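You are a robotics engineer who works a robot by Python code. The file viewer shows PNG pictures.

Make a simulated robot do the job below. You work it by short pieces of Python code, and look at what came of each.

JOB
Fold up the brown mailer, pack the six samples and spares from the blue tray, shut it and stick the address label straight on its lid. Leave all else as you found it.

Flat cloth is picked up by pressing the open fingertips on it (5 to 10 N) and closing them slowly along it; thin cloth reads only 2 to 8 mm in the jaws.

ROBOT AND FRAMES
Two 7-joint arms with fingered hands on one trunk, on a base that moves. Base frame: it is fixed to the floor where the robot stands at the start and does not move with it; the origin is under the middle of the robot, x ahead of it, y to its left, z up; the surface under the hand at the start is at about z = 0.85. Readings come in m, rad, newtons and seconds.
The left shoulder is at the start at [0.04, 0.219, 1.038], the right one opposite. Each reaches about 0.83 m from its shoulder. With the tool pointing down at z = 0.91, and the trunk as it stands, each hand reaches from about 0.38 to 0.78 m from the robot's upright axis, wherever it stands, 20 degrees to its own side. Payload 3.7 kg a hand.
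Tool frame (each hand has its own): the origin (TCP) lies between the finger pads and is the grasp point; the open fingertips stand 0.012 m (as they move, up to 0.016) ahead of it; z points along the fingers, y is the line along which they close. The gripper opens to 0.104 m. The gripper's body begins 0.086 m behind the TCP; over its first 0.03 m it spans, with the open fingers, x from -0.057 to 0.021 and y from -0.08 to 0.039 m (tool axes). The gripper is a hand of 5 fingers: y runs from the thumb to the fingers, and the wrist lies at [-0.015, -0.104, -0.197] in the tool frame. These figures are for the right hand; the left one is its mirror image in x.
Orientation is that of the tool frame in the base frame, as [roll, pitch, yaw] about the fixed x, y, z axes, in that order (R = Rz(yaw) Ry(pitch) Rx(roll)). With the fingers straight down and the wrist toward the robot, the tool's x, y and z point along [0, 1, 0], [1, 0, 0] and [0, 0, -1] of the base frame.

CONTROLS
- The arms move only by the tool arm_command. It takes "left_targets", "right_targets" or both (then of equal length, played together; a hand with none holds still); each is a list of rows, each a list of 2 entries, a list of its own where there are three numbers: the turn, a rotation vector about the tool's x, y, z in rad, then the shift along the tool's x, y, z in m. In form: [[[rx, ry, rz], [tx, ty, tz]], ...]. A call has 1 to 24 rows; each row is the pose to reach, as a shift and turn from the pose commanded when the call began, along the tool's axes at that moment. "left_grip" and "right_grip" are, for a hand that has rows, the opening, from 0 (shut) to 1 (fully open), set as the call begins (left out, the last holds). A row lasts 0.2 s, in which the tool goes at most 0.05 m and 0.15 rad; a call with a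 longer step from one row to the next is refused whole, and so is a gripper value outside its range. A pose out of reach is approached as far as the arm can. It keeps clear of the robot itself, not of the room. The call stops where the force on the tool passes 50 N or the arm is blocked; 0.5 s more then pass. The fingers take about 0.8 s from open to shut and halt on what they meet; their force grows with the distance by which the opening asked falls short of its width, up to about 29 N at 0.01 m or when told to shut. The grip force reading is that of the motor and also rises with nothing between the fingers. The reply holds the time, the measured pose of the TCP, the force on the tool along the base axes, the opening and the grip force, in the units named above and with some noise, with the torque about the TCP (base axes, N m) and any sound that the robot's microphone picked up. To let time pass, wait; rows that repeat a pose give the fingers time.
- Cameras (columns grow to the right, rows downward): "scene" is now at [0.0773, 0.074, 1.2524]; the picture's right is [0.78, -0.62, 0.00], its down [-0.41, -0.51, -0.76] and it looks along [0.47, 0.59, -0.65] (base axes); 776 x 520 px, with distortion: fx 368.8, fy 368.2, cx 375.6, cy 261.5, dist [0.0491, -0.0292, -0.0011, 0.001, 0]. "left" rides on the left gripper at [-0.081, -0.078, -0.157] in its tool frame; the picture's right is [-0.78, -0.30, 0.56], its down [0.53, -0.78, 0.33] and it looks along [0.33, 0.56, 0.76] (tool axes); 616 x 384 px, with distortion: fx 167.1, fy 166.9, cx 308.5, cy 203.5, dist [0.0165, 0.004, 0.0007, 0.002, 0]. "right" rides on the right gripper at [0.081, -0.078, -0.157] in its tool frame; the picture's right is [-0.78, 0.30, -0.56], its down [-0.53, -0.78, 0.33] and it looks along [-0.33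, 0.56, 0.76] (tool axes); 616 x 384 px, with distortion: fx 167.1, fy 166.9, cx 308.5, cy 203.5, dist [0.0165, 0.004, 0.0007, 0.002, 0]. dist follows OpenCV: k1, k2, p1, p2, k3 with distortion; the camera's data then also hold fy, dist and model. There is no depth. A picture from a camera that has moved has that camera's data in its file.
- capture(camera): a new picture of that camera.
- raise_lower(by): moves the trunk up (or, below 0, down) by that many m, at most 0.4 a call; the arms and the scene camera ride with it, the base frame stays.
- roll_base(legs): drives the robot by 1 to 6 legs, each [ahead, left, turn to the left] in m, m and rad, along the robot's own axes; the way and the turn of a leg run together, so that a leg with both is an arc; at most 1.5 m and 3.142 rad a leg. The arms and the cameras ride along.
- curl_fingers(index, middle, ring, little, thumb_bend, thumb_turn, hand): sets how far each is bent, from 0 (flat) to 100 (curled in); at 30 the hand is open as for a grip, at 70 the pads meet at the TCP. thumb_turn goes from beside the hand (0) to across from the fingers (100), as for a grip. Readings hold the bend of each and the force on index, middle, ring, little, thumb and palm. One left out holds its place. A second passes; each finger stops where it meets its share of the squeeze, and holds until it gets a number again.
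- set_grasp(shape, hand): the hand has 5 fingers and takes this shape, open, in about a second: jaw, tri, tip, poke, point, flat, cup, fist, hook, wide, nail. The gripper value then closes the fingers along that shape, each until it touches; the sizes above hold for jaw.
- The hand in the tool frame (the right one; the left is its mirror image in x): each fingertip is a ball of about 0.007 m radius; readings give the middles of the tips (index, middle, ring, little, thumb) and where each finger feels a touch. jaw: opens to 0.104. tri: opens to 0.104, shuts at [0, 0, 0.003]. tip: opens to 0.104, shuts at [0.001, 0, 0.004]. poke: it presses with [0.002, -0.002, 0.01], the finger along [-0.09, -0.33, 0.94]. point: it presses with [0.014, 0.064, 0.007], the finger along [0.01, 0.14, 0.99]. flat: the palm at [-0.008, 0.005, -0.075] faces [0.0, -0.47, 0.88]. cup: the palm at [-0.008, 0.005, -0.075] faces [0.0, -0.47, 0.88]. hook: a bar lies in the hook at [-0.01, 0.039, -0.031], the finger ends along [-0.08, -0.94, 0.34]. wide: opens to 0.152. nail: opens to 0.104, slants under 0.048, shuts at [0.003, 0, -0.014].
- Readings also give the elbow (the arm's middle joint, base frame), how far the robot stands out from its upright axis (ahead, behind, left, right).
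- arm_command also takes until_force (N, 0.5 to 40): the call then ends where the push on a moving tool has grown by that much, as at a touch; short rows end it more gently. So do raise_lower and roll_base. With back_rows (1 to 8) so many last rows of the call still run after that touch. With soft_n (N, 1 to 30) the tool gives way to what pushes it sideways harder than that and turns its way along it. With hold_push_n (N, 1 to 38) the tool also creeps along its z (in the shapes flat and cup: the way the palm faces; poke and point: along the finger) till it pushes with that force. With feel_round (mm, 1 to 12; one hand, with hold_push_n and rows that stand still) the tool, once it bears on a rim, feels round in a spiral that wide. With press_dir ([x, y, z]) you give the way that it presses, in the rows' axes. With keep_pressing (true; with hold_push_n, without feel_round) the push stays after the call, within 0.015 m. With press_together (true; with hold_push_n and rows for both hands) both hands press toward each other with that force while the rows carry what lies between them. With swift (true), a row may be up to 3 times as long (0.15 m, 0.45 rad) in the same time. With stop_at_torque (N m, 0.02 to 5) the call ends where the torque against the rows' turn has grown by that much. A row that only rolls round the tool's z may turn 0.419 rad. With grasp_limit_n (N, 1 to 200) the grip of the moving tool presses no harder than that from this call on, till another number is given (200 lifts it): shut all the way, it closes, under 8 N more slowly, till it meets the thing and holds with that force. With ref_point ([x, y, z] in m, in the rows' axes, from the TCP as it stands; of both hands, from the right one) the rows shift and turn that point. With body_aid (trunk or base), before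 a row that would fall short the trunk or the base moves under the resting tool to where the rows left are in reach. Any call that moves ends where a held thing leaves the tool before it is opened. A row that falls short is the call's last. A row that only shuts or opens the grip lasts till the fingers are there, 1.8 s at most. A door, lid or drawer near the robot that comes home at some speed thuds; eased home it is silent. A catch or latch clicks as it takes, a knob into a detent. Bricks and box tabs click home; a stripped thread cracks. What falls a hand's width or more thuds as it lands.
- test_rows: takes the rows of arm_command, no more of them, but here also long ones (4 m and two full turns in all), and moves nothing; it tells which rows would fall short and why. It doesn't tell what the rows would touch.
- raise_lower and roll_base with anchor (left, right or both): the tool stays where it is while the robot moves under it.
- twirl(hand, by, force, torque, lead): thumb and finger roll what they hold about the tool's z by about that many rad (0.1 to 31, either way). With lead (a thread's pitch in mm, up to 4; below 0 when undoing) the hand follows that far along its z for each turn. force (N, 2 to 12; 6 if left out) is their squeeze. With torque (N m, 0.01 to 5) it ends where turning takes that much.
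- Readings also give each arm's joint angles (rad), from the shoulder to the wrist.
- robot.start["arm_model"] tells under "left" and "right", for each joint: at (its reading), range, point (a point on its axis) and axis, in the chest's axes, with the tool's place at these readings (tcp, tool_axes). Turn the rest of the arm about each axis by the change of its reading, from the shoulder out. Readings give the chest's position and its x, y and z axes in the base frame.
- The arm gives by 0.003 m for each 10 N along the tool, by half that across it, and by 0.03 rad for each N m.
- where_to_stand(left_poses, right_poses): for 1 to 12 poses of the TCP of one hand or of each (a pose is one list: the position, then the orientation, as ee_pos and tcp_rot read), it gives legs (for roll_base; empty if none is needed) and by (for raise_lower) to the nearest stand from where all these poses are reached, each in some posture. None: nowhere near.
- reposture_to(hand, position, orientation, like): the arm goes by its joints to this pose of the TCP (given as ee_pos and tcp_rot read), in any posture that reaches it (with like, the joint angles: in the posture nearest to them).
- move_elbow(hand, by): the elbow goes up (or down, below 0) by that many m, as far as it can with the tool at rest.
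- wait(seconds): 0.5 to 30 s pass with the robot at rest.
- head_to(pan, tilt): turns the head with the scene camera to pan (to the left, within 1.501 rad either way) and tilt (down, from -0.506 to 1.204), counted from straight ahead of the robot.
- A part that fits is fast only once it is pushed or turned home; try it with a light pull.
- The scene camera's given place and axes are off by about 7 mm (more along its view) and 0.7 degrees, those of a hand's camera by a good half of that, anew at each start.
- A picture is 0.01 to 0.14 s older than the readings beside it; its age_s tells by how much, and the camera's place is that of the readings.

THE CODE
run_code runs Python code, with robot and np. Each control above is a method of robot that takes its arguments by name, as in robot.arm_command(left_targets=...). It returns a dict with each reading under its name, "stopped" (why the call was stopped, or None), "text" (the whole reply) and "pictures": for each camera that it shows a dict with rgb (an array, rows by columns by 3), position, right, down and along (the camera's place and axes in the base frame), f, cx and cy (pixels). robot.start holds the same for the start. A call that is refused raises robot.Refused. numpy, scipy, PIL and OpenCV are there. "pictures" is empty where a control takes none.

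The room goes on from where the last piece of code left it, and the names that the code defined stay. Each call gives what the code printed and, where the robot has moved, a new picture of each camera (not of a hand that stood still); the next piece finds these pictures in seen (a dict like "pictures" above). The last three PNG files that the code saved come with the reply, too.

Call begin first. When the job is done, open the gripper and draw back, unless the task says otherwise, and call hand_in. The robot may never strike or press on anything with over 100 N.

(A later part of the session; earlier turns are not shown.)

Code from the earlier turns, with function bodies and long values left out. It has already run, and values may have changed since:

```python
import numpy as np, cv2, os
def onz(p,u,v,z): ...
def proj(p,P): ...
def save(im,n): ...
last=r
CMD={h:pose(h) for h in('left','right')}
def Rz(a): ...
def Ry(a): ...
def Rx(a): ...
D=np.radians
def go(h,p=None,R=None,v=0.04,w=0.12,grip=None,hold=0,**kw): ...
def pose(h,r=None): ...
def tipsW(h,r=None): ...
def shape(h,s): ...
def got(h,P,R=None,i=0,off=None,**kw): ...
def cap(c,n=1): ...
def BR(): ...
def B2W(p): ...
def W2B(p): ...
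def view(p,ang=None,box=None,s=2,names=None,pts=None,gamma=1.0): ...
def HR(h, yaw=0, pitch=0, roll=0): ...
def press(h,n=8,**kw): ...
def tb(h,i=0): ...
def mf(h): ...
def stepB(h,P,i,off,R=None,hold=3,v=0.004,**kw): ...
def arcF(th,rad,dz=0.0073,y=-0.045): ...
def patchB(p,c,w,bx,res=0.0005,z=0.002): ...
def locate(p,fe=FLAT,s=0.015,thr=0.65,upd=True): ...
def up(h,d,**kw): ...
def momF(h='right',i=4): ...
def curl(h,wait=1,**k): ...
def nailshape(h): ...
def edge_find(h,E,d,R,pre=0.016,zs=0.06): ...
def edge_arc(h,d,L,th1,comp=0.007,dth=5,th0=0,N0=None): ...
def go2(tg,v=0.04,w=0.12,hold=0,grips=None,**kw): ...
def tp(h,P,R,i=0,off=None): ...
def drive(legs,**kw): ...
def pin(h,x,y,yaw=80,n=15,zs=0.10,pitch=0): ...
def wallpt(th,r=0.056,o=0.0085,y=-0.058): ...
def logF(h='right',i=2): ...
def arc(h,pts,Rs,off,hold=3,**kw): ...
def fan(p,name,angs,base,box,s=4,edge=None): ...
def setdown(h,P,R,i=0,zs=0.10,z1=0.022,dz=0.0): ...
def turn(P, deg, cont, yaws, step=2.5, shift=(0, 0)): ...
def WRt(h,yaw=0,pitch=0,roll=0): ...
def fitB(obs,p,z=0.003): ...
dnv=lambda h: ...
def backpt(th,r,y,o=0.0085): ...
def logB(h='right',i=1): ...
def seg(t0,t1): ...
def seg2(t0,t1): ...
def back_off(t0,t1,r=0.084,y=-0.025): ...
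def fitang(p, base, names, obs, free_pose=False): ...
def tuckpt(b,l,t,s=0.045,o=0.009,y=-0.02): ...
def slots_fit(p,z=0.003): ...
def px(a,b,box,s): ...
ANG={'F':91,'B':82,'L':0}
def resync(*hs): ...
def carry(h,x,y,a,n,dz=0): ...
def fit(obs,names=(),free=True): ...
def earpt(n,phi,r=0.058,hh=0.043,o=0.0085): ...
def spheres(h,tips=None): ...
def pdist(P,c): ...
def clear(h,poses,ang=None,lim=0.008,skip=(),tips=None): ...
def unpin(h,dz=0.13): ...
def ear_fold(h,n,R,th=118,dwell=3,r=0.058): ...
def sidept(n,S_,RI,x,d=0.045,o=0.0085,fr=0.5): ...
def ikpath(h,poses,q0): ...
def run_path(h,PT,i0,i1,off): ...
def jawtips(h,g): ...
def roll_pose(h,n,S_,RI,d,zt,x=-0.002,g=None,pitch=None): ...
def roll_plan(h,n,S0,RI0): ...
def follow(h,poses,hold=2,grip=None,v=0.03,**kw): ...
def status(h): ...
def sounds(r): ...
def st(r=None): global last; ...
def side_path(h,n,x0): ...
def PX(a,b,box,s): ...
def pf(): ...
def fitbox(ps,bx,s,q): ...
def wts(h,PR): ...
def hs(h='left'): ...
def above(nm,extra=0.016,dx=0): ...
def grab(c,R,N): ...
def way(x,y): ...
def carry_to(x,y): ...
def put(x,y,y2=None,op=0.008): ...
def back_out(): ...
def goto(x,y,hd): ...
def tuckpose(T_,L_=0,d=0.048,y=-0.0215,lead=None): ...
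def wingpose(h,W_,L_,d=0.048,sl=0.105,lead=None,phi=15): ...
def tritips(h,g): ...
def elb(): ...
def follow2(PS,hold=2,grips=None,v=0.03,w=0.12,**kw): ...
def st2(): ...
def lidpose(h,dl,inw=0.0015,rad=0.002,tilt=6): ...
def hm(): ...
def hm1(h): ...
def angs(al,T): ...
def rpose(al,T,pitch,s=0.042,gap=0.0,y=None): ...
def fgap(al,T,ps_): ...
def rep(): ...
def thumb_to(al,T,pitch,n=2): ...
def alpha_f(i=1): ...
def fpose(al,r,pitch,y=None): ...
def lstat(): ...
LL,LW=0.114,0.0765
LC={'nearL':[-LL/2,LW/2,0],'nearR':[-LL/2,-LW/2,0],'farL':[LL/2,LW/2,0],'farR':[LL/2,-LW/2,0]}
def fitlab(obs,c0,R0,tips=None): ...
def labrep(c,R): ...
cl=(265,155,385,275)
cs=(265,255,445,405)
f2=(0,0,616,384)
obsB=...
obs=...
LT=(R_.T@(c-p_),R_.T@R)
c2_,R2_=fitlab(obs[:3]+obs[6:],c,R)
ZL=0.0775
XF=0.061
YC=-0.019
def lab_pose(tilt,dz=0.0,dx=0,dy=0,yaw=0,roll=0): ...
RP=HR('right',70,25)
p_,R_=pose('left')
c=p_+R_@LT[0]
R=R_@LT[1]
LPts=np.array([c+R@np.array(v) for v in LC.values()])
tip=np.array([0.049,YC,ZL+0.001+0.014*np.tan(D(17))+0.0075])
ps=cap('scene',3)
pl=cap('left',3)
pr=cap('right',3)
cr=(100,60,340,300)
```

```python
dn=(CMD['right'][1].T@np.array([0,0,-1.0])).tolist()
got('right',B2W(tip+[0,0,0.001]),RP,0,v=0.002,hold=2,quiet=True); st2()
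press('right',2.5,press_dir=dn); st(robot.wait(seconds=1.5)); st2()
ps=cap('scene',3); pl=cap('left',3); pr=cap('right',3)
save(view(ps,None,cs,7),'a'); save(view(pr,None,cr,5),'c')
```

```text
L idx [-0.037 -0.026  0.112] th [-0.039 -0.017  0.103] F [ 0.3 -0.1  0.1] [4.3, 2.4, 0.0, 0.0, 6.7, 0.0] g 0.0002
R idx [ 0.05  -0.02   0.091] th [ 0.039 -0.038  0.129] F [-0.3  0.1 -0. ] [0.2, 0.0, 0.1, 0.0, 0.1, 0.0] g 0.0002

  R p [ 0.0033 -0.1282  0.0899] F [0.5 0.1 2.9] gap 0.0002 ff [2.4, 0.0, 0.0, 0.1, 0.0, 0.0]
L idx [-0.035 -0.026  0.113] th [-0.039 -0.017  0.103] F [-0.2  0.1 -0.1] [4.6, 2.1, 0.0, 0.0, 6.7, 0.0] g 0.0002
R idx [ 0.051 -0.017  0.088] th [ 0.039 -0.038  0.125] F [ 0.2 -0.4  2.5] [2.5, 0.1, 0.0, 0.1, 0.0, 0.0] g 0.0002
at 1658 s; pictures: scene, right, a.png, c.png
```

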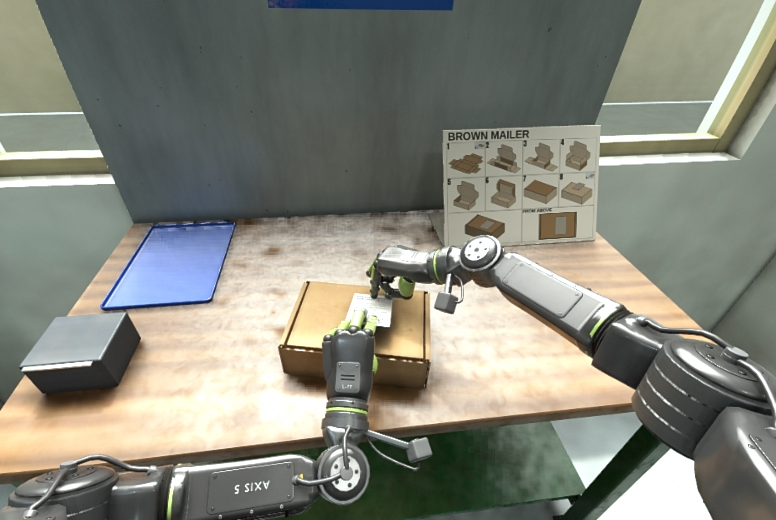

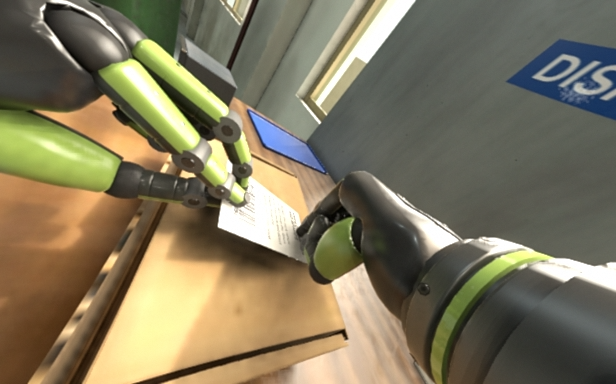

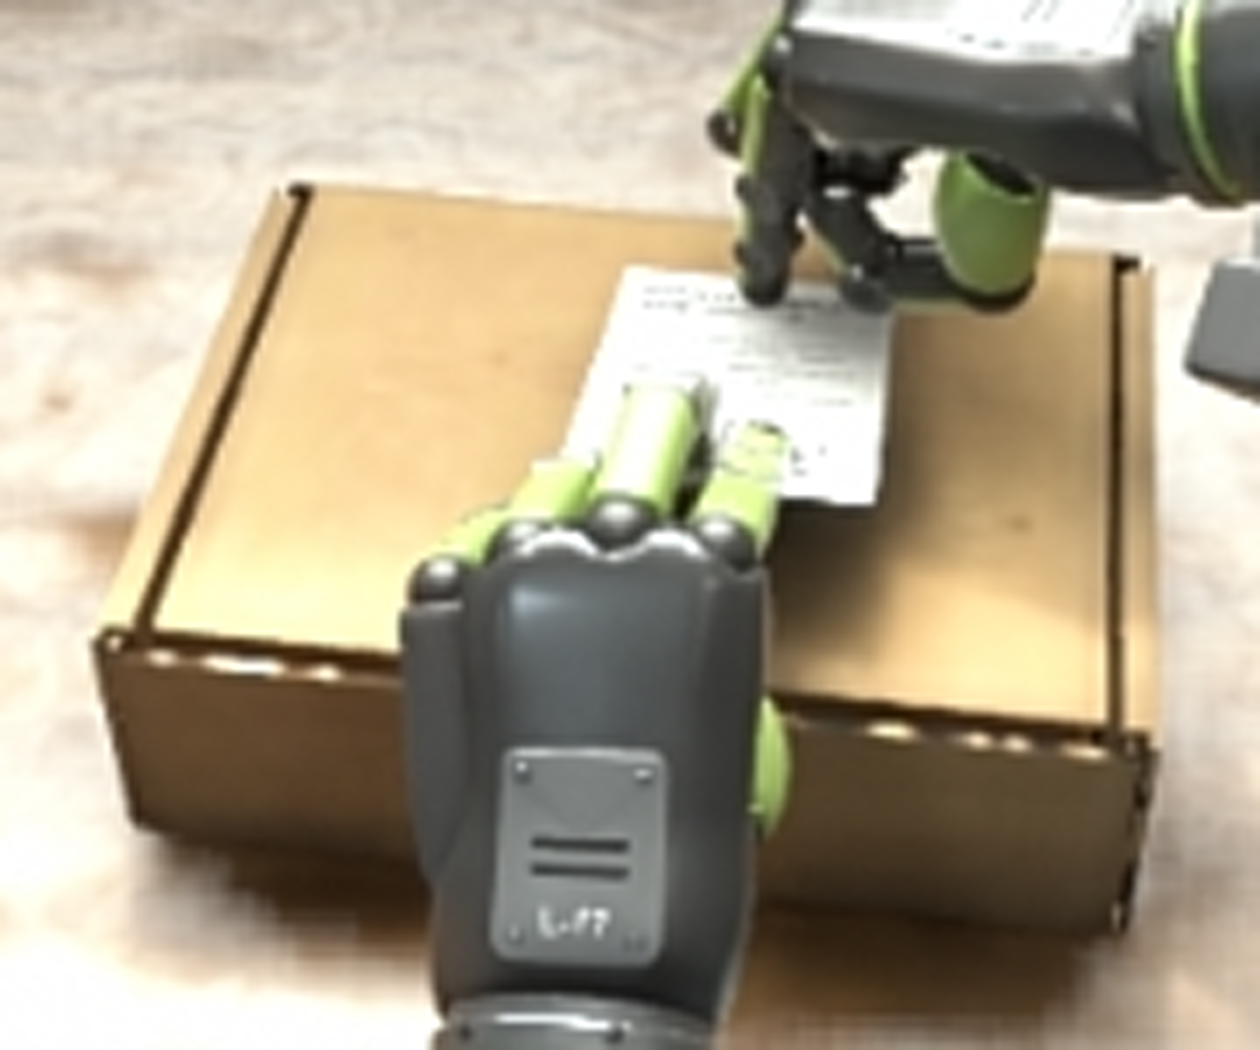

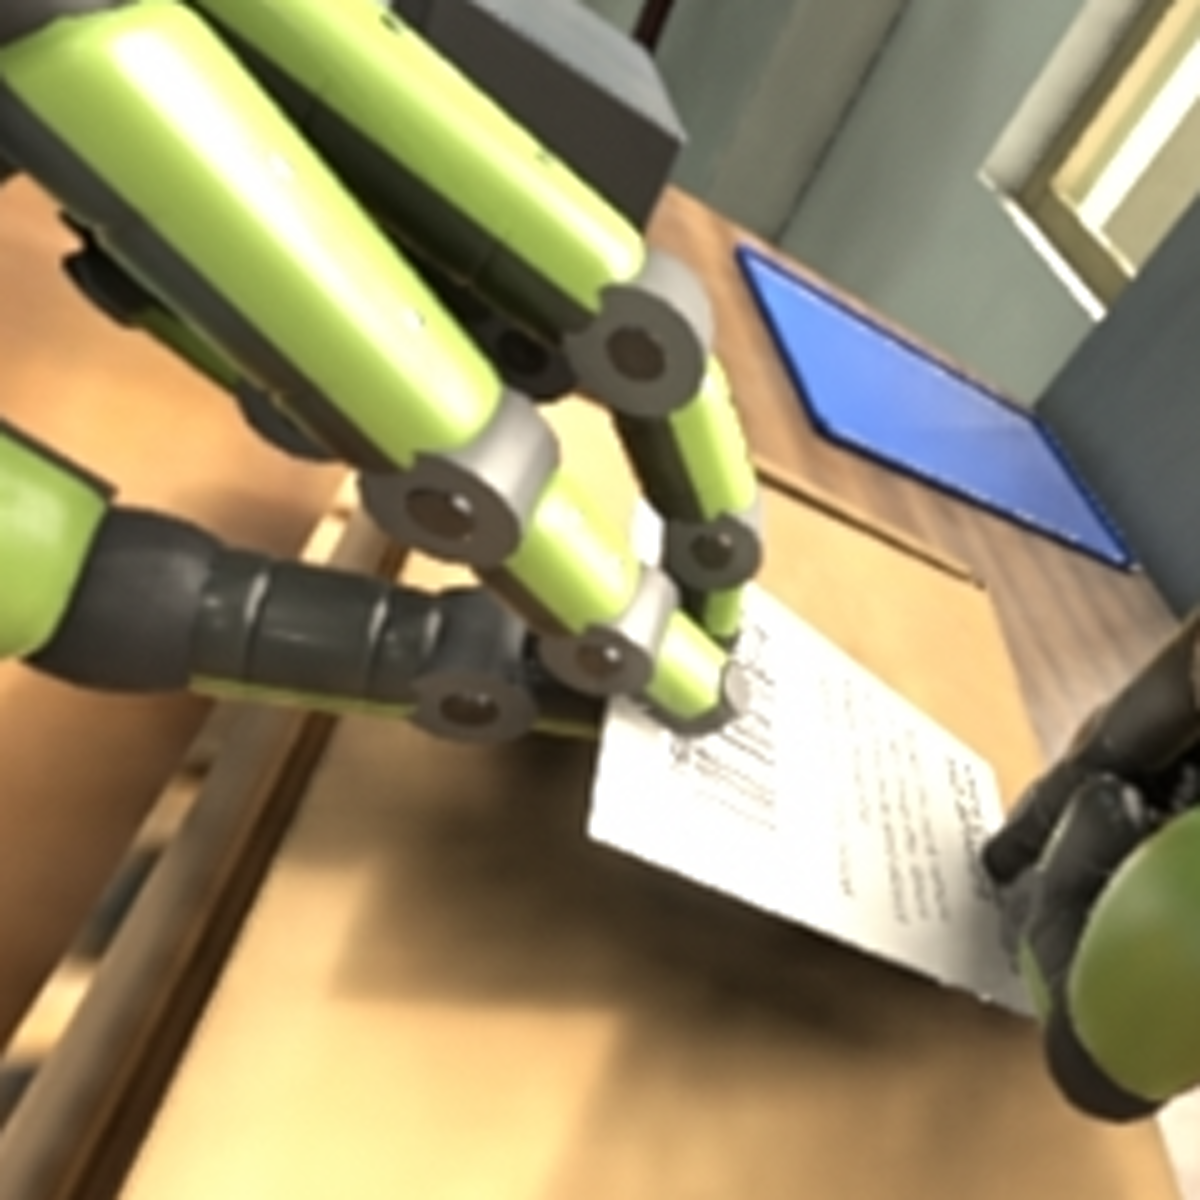

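```python
def B_at(p,a,b,box,s,z): return W2B(onz(p,*PX(a,b,box,s),z))
lid=[B_at(ps,*u,cs,7,0.077) for u in [(313,186),(1112,255),(1106,720),(152,627)]]
print(np.round(lid,4)); 
def angy(a,b): return round(float(np.degrees(np.arctan2(-(a-b)[0],(a-b)[1]))),2)
def angx(a,b): return round(float(np.degrees(np.arctan2((a-b)[1],(a-b)[0]))),2)
print('lid back',angy(lid[0],lid[1]),'front',angy(lid[3],lid[2]),'left',angx(lid[0],lid[3]),'right',angx(lid[1],lid[2]))
fl,fr=B_at(ps,626,265,cs,7,0.0785),B_at(ps,891,290,cs,7,0.0785); nr=B_at(ps,875,506,cs,7,0.112)
print(fl,fr,nr,'far edge',angy(fl,fr),'right edge',angx(fr,nr))
obs=[(ps,'nearR',PX(875,506,cs,7)),(ps,'farR',PX(891,290,cs,7)),(ps,'farL',PX(626,265,cs,7)),(pr,'nearR',PX(587,833,cr,5)),(pr,'farL',PX(993,768,cr,5)),(pr,'nearL',PX(637,490,cr,5))]
c,R=fitlab(obs,c,R); labrep(c,R)
```

```text
[[ 0.0857  0.1172  0.077 ]
 [ 0.086  -0.1143  0.077 ]
 [-0.0763 -0.114   0.077 ]
 [-0.0772  0.1148  0.077 ]]
lid back 0.09 front 0.22 left 0.85 right -0.12
[0.0624 0.0215 0.0785] [ 0.0618 -0.0531  0.0785] [-0.0487 -0.0561  0.112 ] far edge -0.43 right edge 1.53
res [-0.2 -0.2  0.9  0.3 -0.   0.3 -0.  -0.  -0.1 -0.9  0.1  0.4]
B centre [ 0.0077 -0.017   0.0941] roll,pitch,yaw [ 0.5 16.8  0.4] {'nearL': [-0.047, 0.0209, 0.1109], 'nearR': [-0.0467, -0.0556, 0.1103], 'farL': [0.0621, 0.0216, 0.0779], 'farR': [0.0624, -0.0549, 0.0773]}
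at 1658 s; pictures: none, as the robot has not moved
```

```python
p0,R0=CMD['left']; ex=BR()[:,0]
clear('left',[(p0-ex*d,R0) for d in (0,0.01,0.02,0.03,0.05)],ANG,lim=0.015,tips=tritips('left',0.1))
go('left',grip=0.11,hold=5,quiet=True); st2()
go('left',p0-ex*0.008,v=0.002,hold=2,quiet=True); st2()
ps=cap('scene',3); pr=cap('right',3)
save(view(ps,None,cs,7),'a'); save(view(pr,None,cr,5),'c')
```

```text
clear left {'F/thumb': (0.008, 0), 'L/thumb': (0.014, 0), 'L/thumbtip': (0.0146, 0), 'T/thumb': (0.0145, 2), 'F/thumbtip': (0.0111, 4)}
L idx [-0.034 -0.028  0.121] th [-0.043 -0.021  0.093] F [-0.  -0.  -0.2] [0.1, 0.1, 0.0, 0.0, 0.2, 0.0] g 0.0128
R idx [ 0.049 -0.021  0.085] th [ 0.039 -0.04   0.123] F [0.5 0.4 2.2] [2.5, 0.1, 0.1, 0.0, 0.1, 0.0] g 0.0002

L idx [-0.042 -0.026  0.121] th [-0.05  -0.018  0.093] F [ 0.   0.2 -0.3] [0.0, 0.0, 0.0, 0.0, 0.2, 0.1] g 0.0127
R idx [ 0.051 -0.017  0.087] th [ 0.04  -0.039  0.125] F [-0.1 -0.5  1.5] [1.5, 0.1, 0.0, 0.0, 0.1, 0.0] g 0.0002
at 1663 s; pictures: scene, left, a.png, c.png
```

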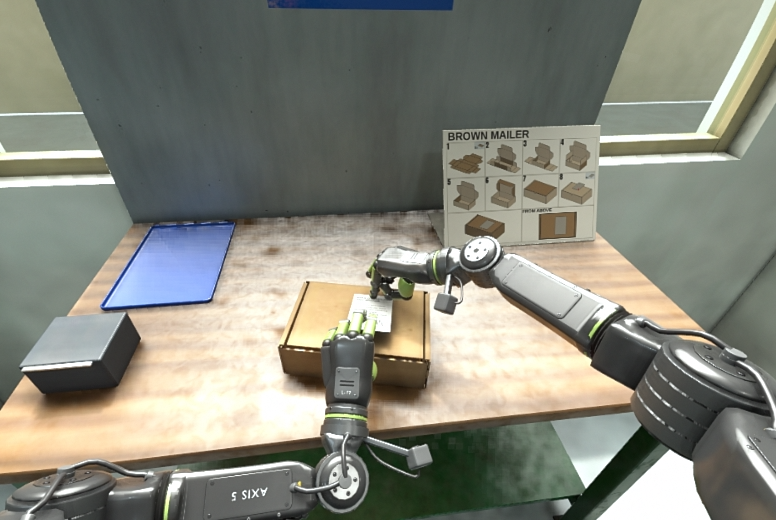

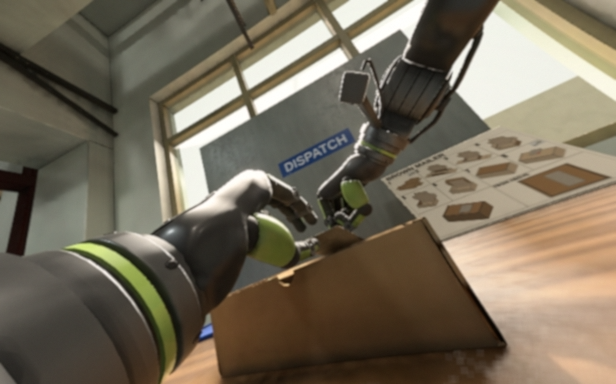

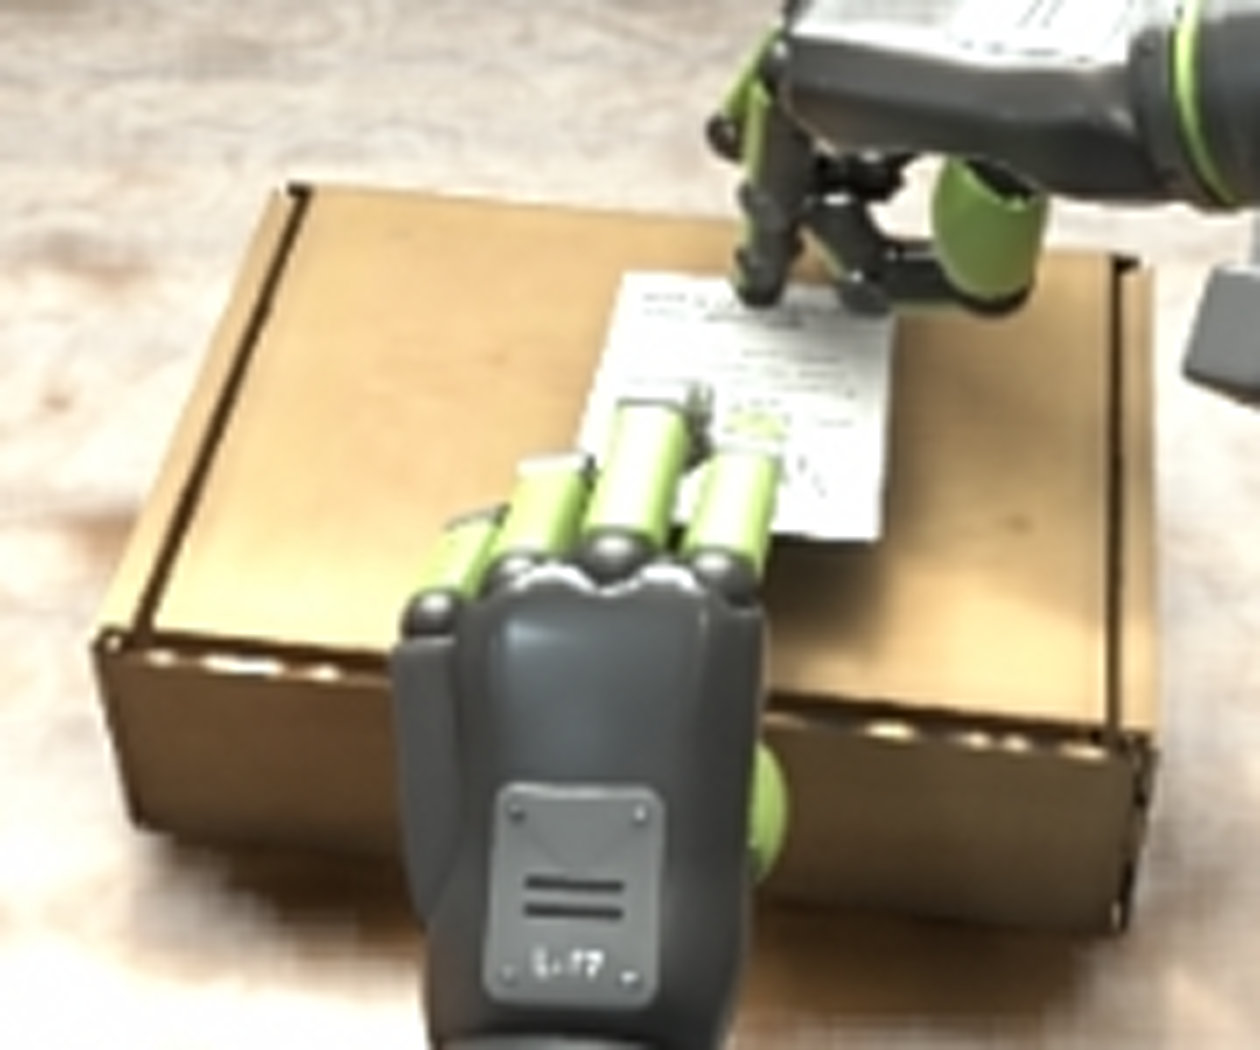

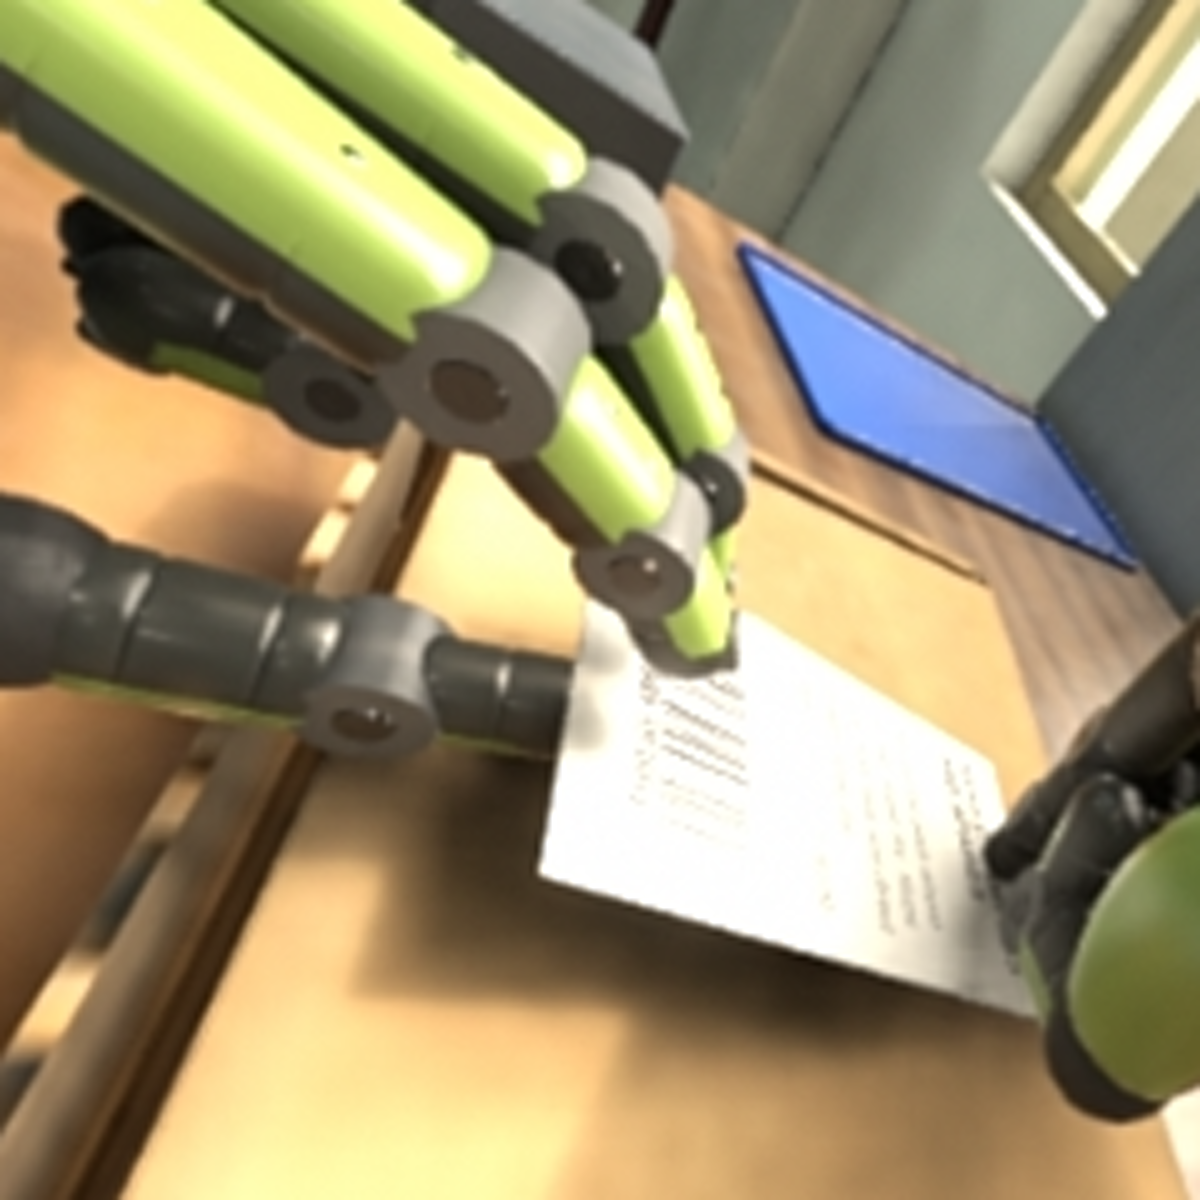

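```python
fl,fr=B_at(ps,623,270,cs,7,0.0785),B_at(ps,892,289,cs,7,0.0785); nr=B_at(ps,880,543,cs,7,0.101)
print(fl,fr,nr,'far edge',angy(fl,fr),'right edge',angx(fr,nr))
obs=[(ps,'nearR',PX(880,543,cs,7)),(ps,'farR',PX(892,289,cs,7)),(ps,'farL',PX(623,270,cs,7)),(pr,'nearR',PX(538,875,cr,5)),(pr,'farL',PX(993,762,cr,5))]
c,R=fitlab(obs,c,R); labrep(c,R); print('thumb in label',(tipsW('left')[4]-c)@R)
```

```text
[0.0602 0.0219 0.0785] [ 0.0622 -0.0536  0.0785] [-0.0503 -0.058   0.101 ] far edge 1.52 right edge 2.27
res [-0.6 -0.2  0.6  0.   0.2  0.3  0.1  0.2 -0.1 -0.5]
B centre [ 0.0059 -0.0176  0.0886] roll,pitch,yaw [-0.8 11.1  1.1] {'nearL': [-0.0509, 0.0195, 0.0991], 'nearR': [-0.0492, -0.0569, 0.1002], 'farL': [0.061, 0.0217, 0.0771], 'farR': [0.0626, -0.0548, 0.0782]}
thumb in label [-0.0555  0.0004 -0.0065]
at 1663 s; pictures: none, as the robot has not moved
```

```python
ey=BR()[:,1]
go('left',p0-ex*0.009+ey*0.002+[0,0,-0.002],v=0.001,hold=2,quiet=True); st2()
go('left',p0-ex*0.024+ey*0.002+[0,0,-0.002],v=0.002,hold=3,quiet=True); st2()
go('left',p0-ex*0.05+ey*0.002+[0,0,0.02],v=0.008,hold=1,quiet=True); st2()
ps=cap('scene',3); pr=cap('right',3)
save(view(ps,None,cs,7),'a'); save(view(pr,None,cr,5),'c')
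```

```text
L idx [-0.043 -0.025  0.12 ] th [-0.051 -0.017  0.092] F [-0.  -0.1 -0. ] [0.1, 0.0, 0.0, 0.0, 0.3, 0.1] g 0.0127
R idx [ 0.051 -0.018  0.085] th [ 0.04  -0.039  0.123] F [-0.3 -0.4  2.5] [2.4, 0.1, 0.1, 0.0, 0.0, 0.1] g 0.0002

L idx [-0.059 -0.026  0.119] th [-0.067 -0.019  0.094] F [ 0.   0.2 -0.1] [0.0, 0.0, 0.0, 0.1, 0.1, 0.0] g 0.011
R idx [ 0.052 -0.018  0.082] th [ 0.04  -0.039  0.121] F [ 0.2 -0.1  1.6] [2.0, 0.0, 0.0, 0.0, 0.1, 0.0] g 0.0002

L idx [-0.084 -0.025  0.142] th [-0.091 -0.018  0.116] F [ 0.5  0.3 -0.2] [0.0, 0.0, 0.1, 0.0, 0.1, 0.1] g 0.011
R idx [ 0.049 -0.019  0.084] th [ 0.039 -0.038  0.122] F [-0.5 -0.6  3.1] [2.7, 0.0, 0.0, 0.0, 0.0, 0.0] g 0.0002
at 1668 s; pictures: scene, left, a.png, c.png
```

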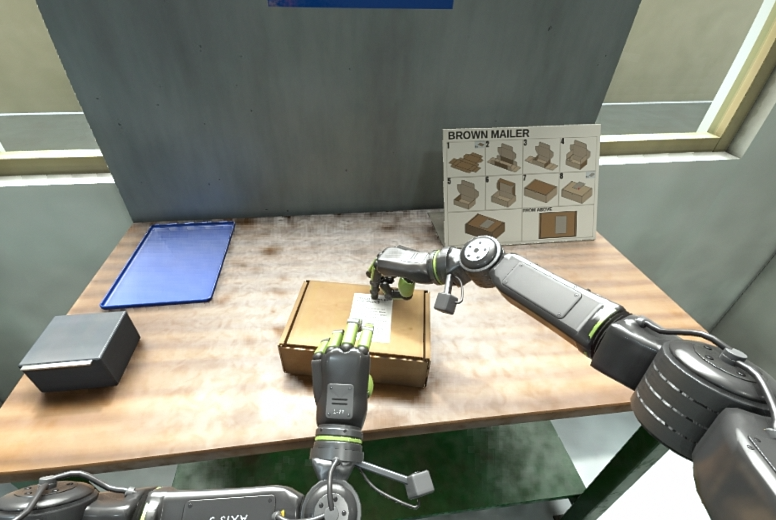

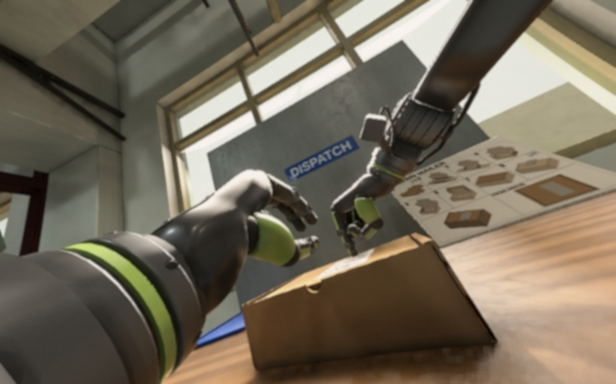

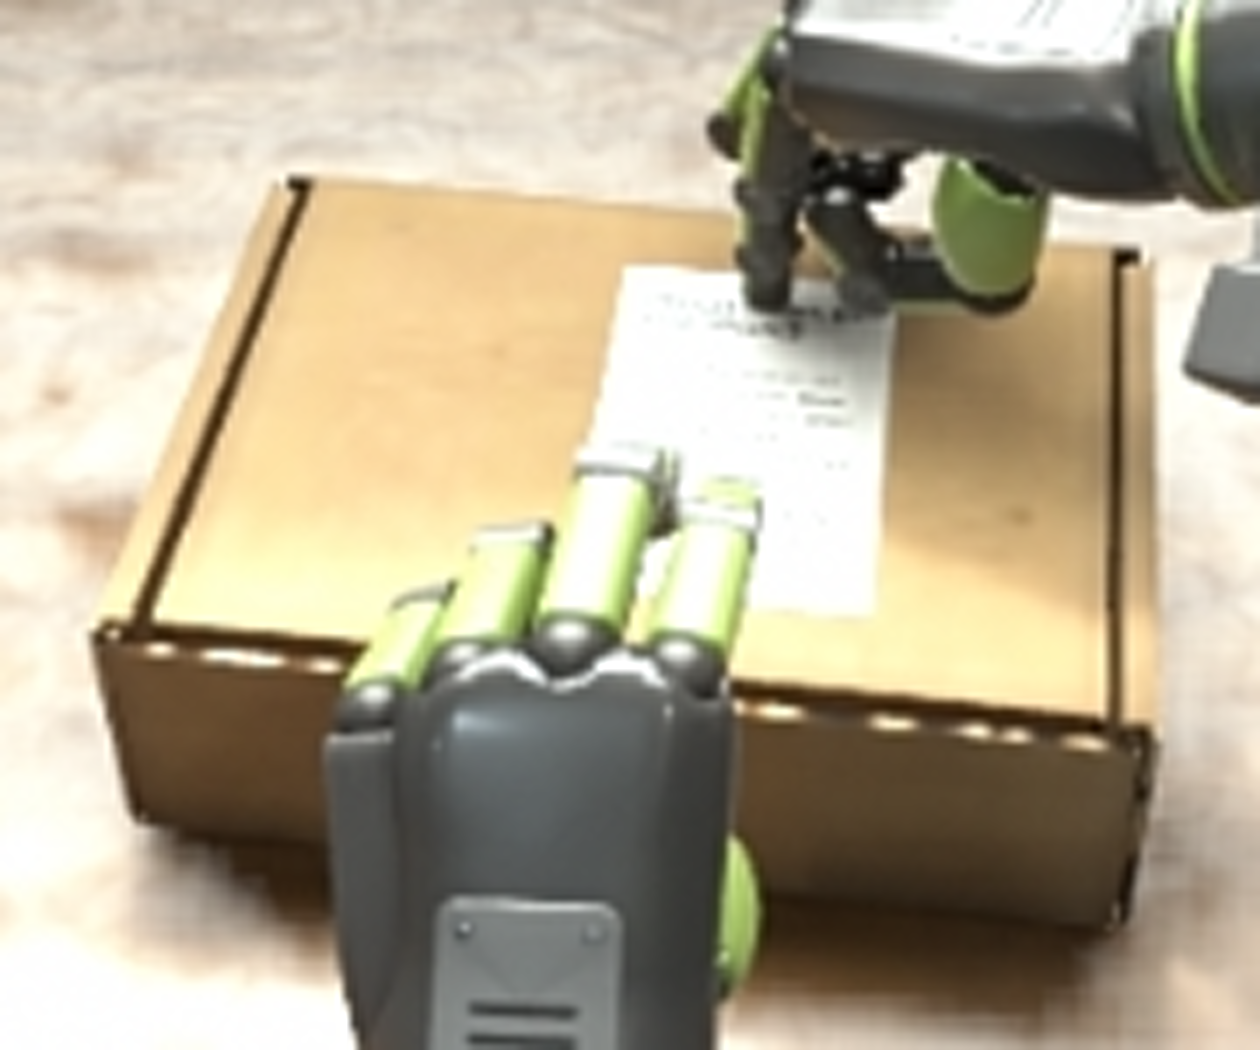

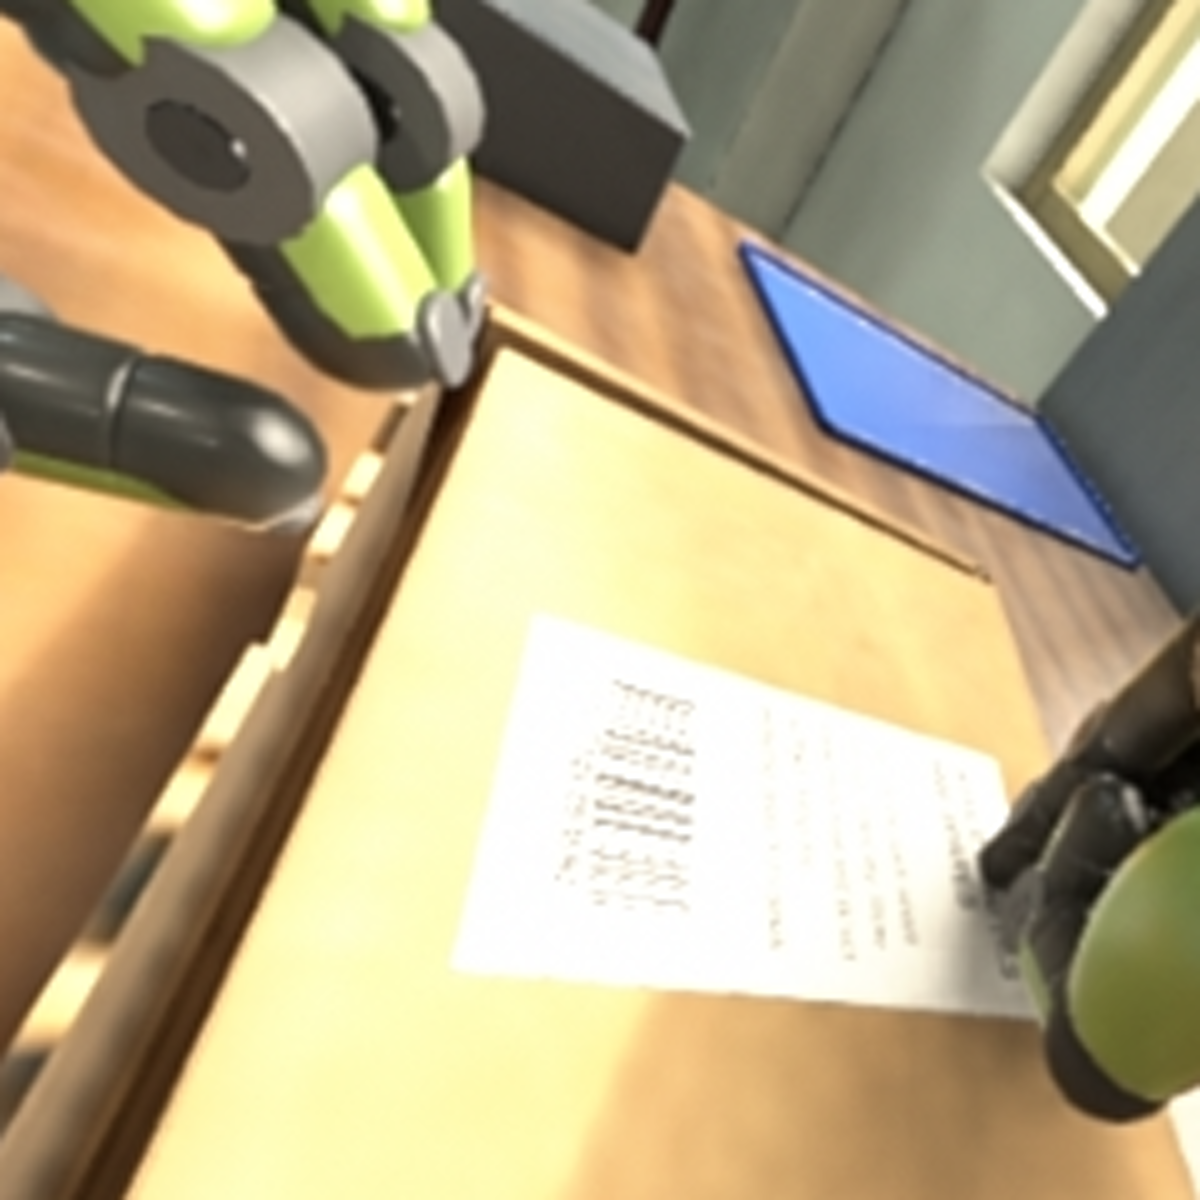

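```python
follow('left',[(B2W([-0.09,0.06,0.16]),R0),(B2W([-0.03,0.19,0.19]),HR('left',10,60))],v=0.025); st2(); elb()
ps=cap('scene',3); pr=cap('right',3)
def lidview(p,z=0.077,res=0.00025):
    xs=np.arange(0.11,-0.11,-res); ys=np.arange(0.145,-0.145,-res); X,Y=np.meshgrid(xs,ys,indexing='ij')
    uv=proj(p,B2W(np.stack([X.ravel(),Y.ravel(),np.full(X.size,z)],1))).astype(np.float32)
    return cv2.remap(p['rgb'],uv[:,0].reshape(X.shape),uv[:,1].reshape(X.shape),cv2.INTER_CUBIC)
save(lidview(ps),'a'); save(lidview(pr),'b')
```

```text
L idx [-0.024  0.178  0.197] th [-0.036  0.189  0.174] F [0.1 0.2 0.2] [0.0, 0.1, 0.0, 0.0, 0.0, 0.0] g 0.0109
R idx [ 0.046 -0.028  0.085] th [ 0.04  -0.038  0.123] F [0.2 1.  3.4] [3.6, 0.0, 0.0, 0.0, 0.0, 0.0] g 0.0002

elbows {'left': array([-0.376,  0.441,  0.279]), 'right': array([-0.362, -0.378,  0.268])} [-0.622 -0.028  0.354]
at 1672 s; pictures: scene, left, a.png, b.png
```

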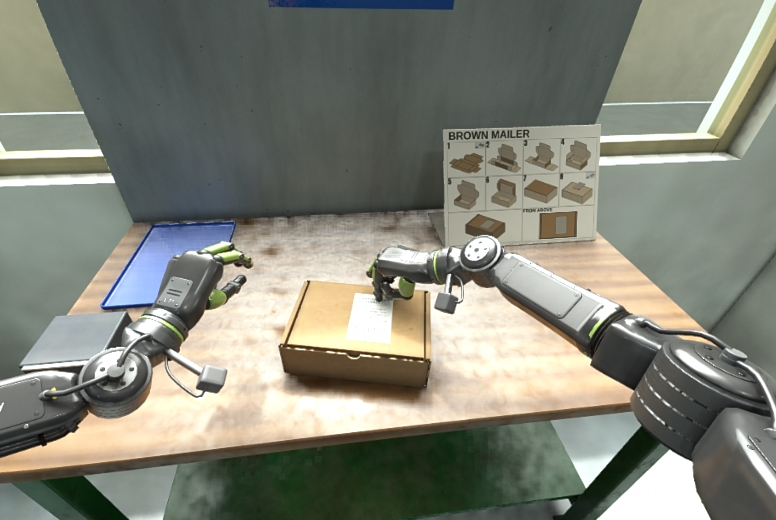

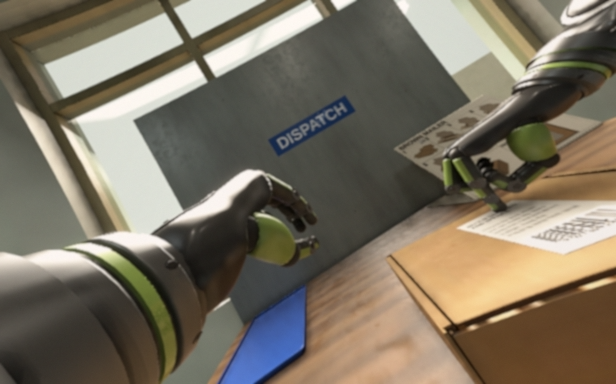

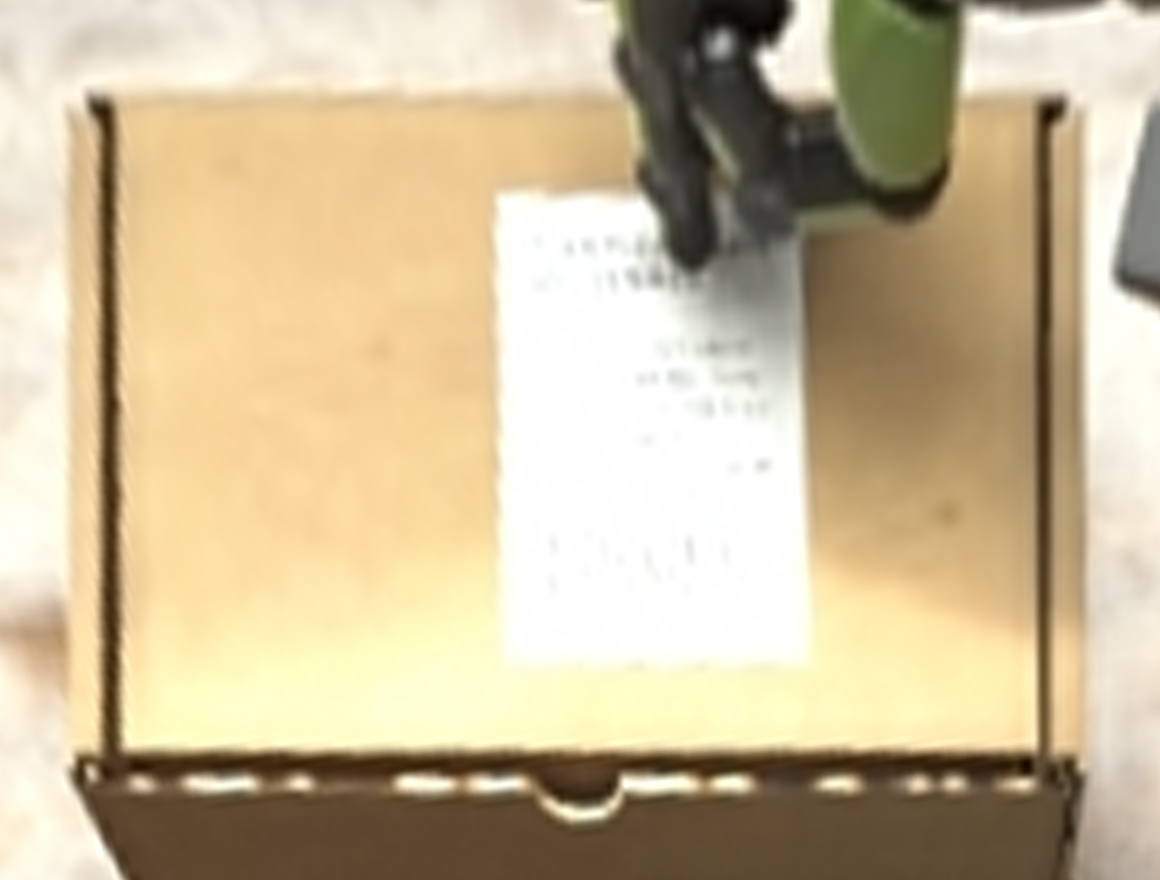

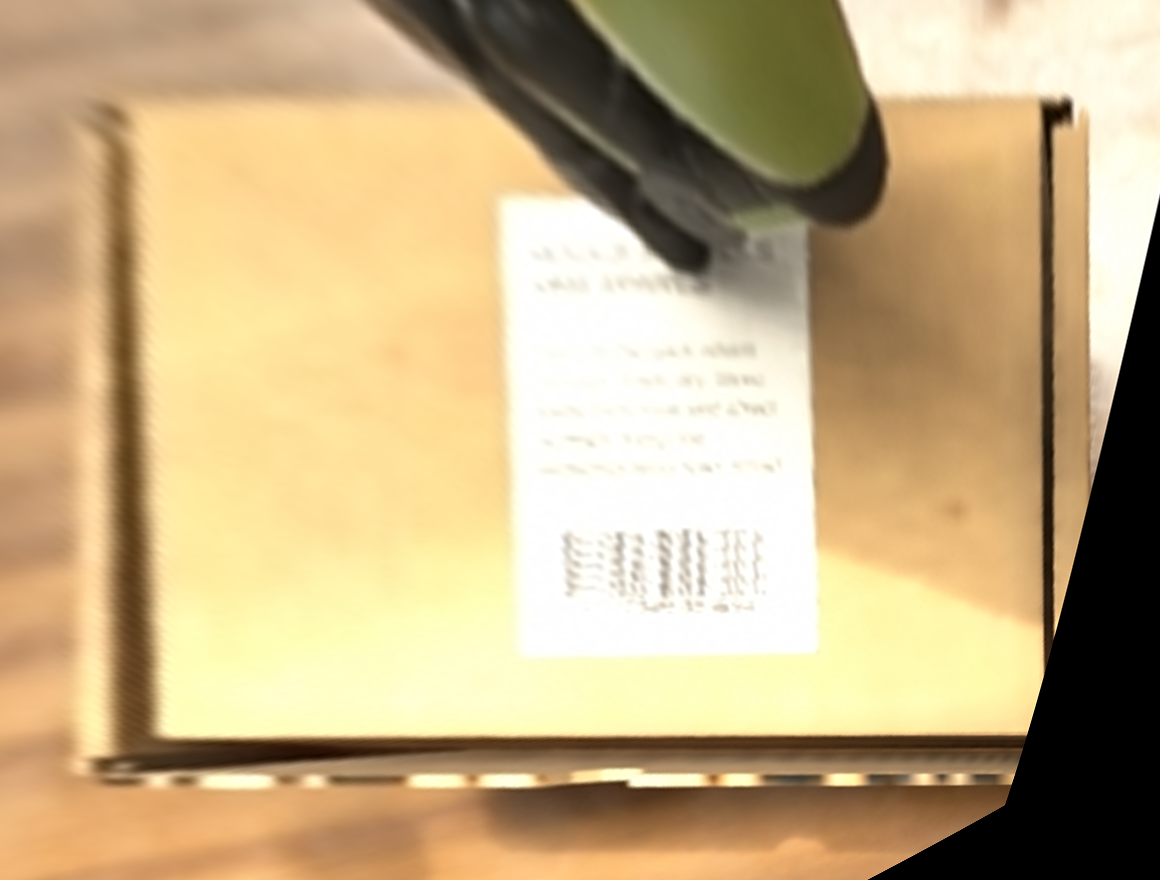

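```python
go('right',CMD['right'][0]+[0,0,0.03],v=0.01,hold=3,check=False,quiet=True); resync('right'); print(last['right_fingertips'][0],tb('right',0))
LCEN=np.array([0.004,-0.018])
def dab(x,y,n=8,dw=1.0):
    t=np.array([LCEN[0]+x,LCEN[1]+y,ZL+0.0075])
    got('right',B2W(t+[0,0,0.012]),RP,0,v=0.02,hold=2,quiet=True)
    got('right',B2W(t+[0,0,0.0]),RP,0,v=0.004,hold=2,quiet=True)
    press('right',n); st(robot.wait(seconds=dw)); print((x,y),'tip',tb('right',0).round(4),'F',mf('right').round(1))
    go('right',pose('right')[0]+[0,0,0.03],v=0.015,hold=3,check=False,quiet=True); resync('right')
dab(0,0,9,2)
ps=cap('scene',3); pr=cap('right',3); save(lidview(ps),'a')
```

```text
[0.0034, 0.0001, 0.0025] [ 0.0483 -0.0176  0.1131]
  R p [-0.0377 -0.119   0.0848] F [-3.4 -1.5  9.8] gap 0.0002 ff [9.0, 0.0, 0.0, 0.0, 0.0, 0.0]
(0, 0) tip [ 0.0085 -0.0182  0.0816] F [-2.4 -2.3  8.2]
at 1683 s; pictures: scene, right, a.png
```

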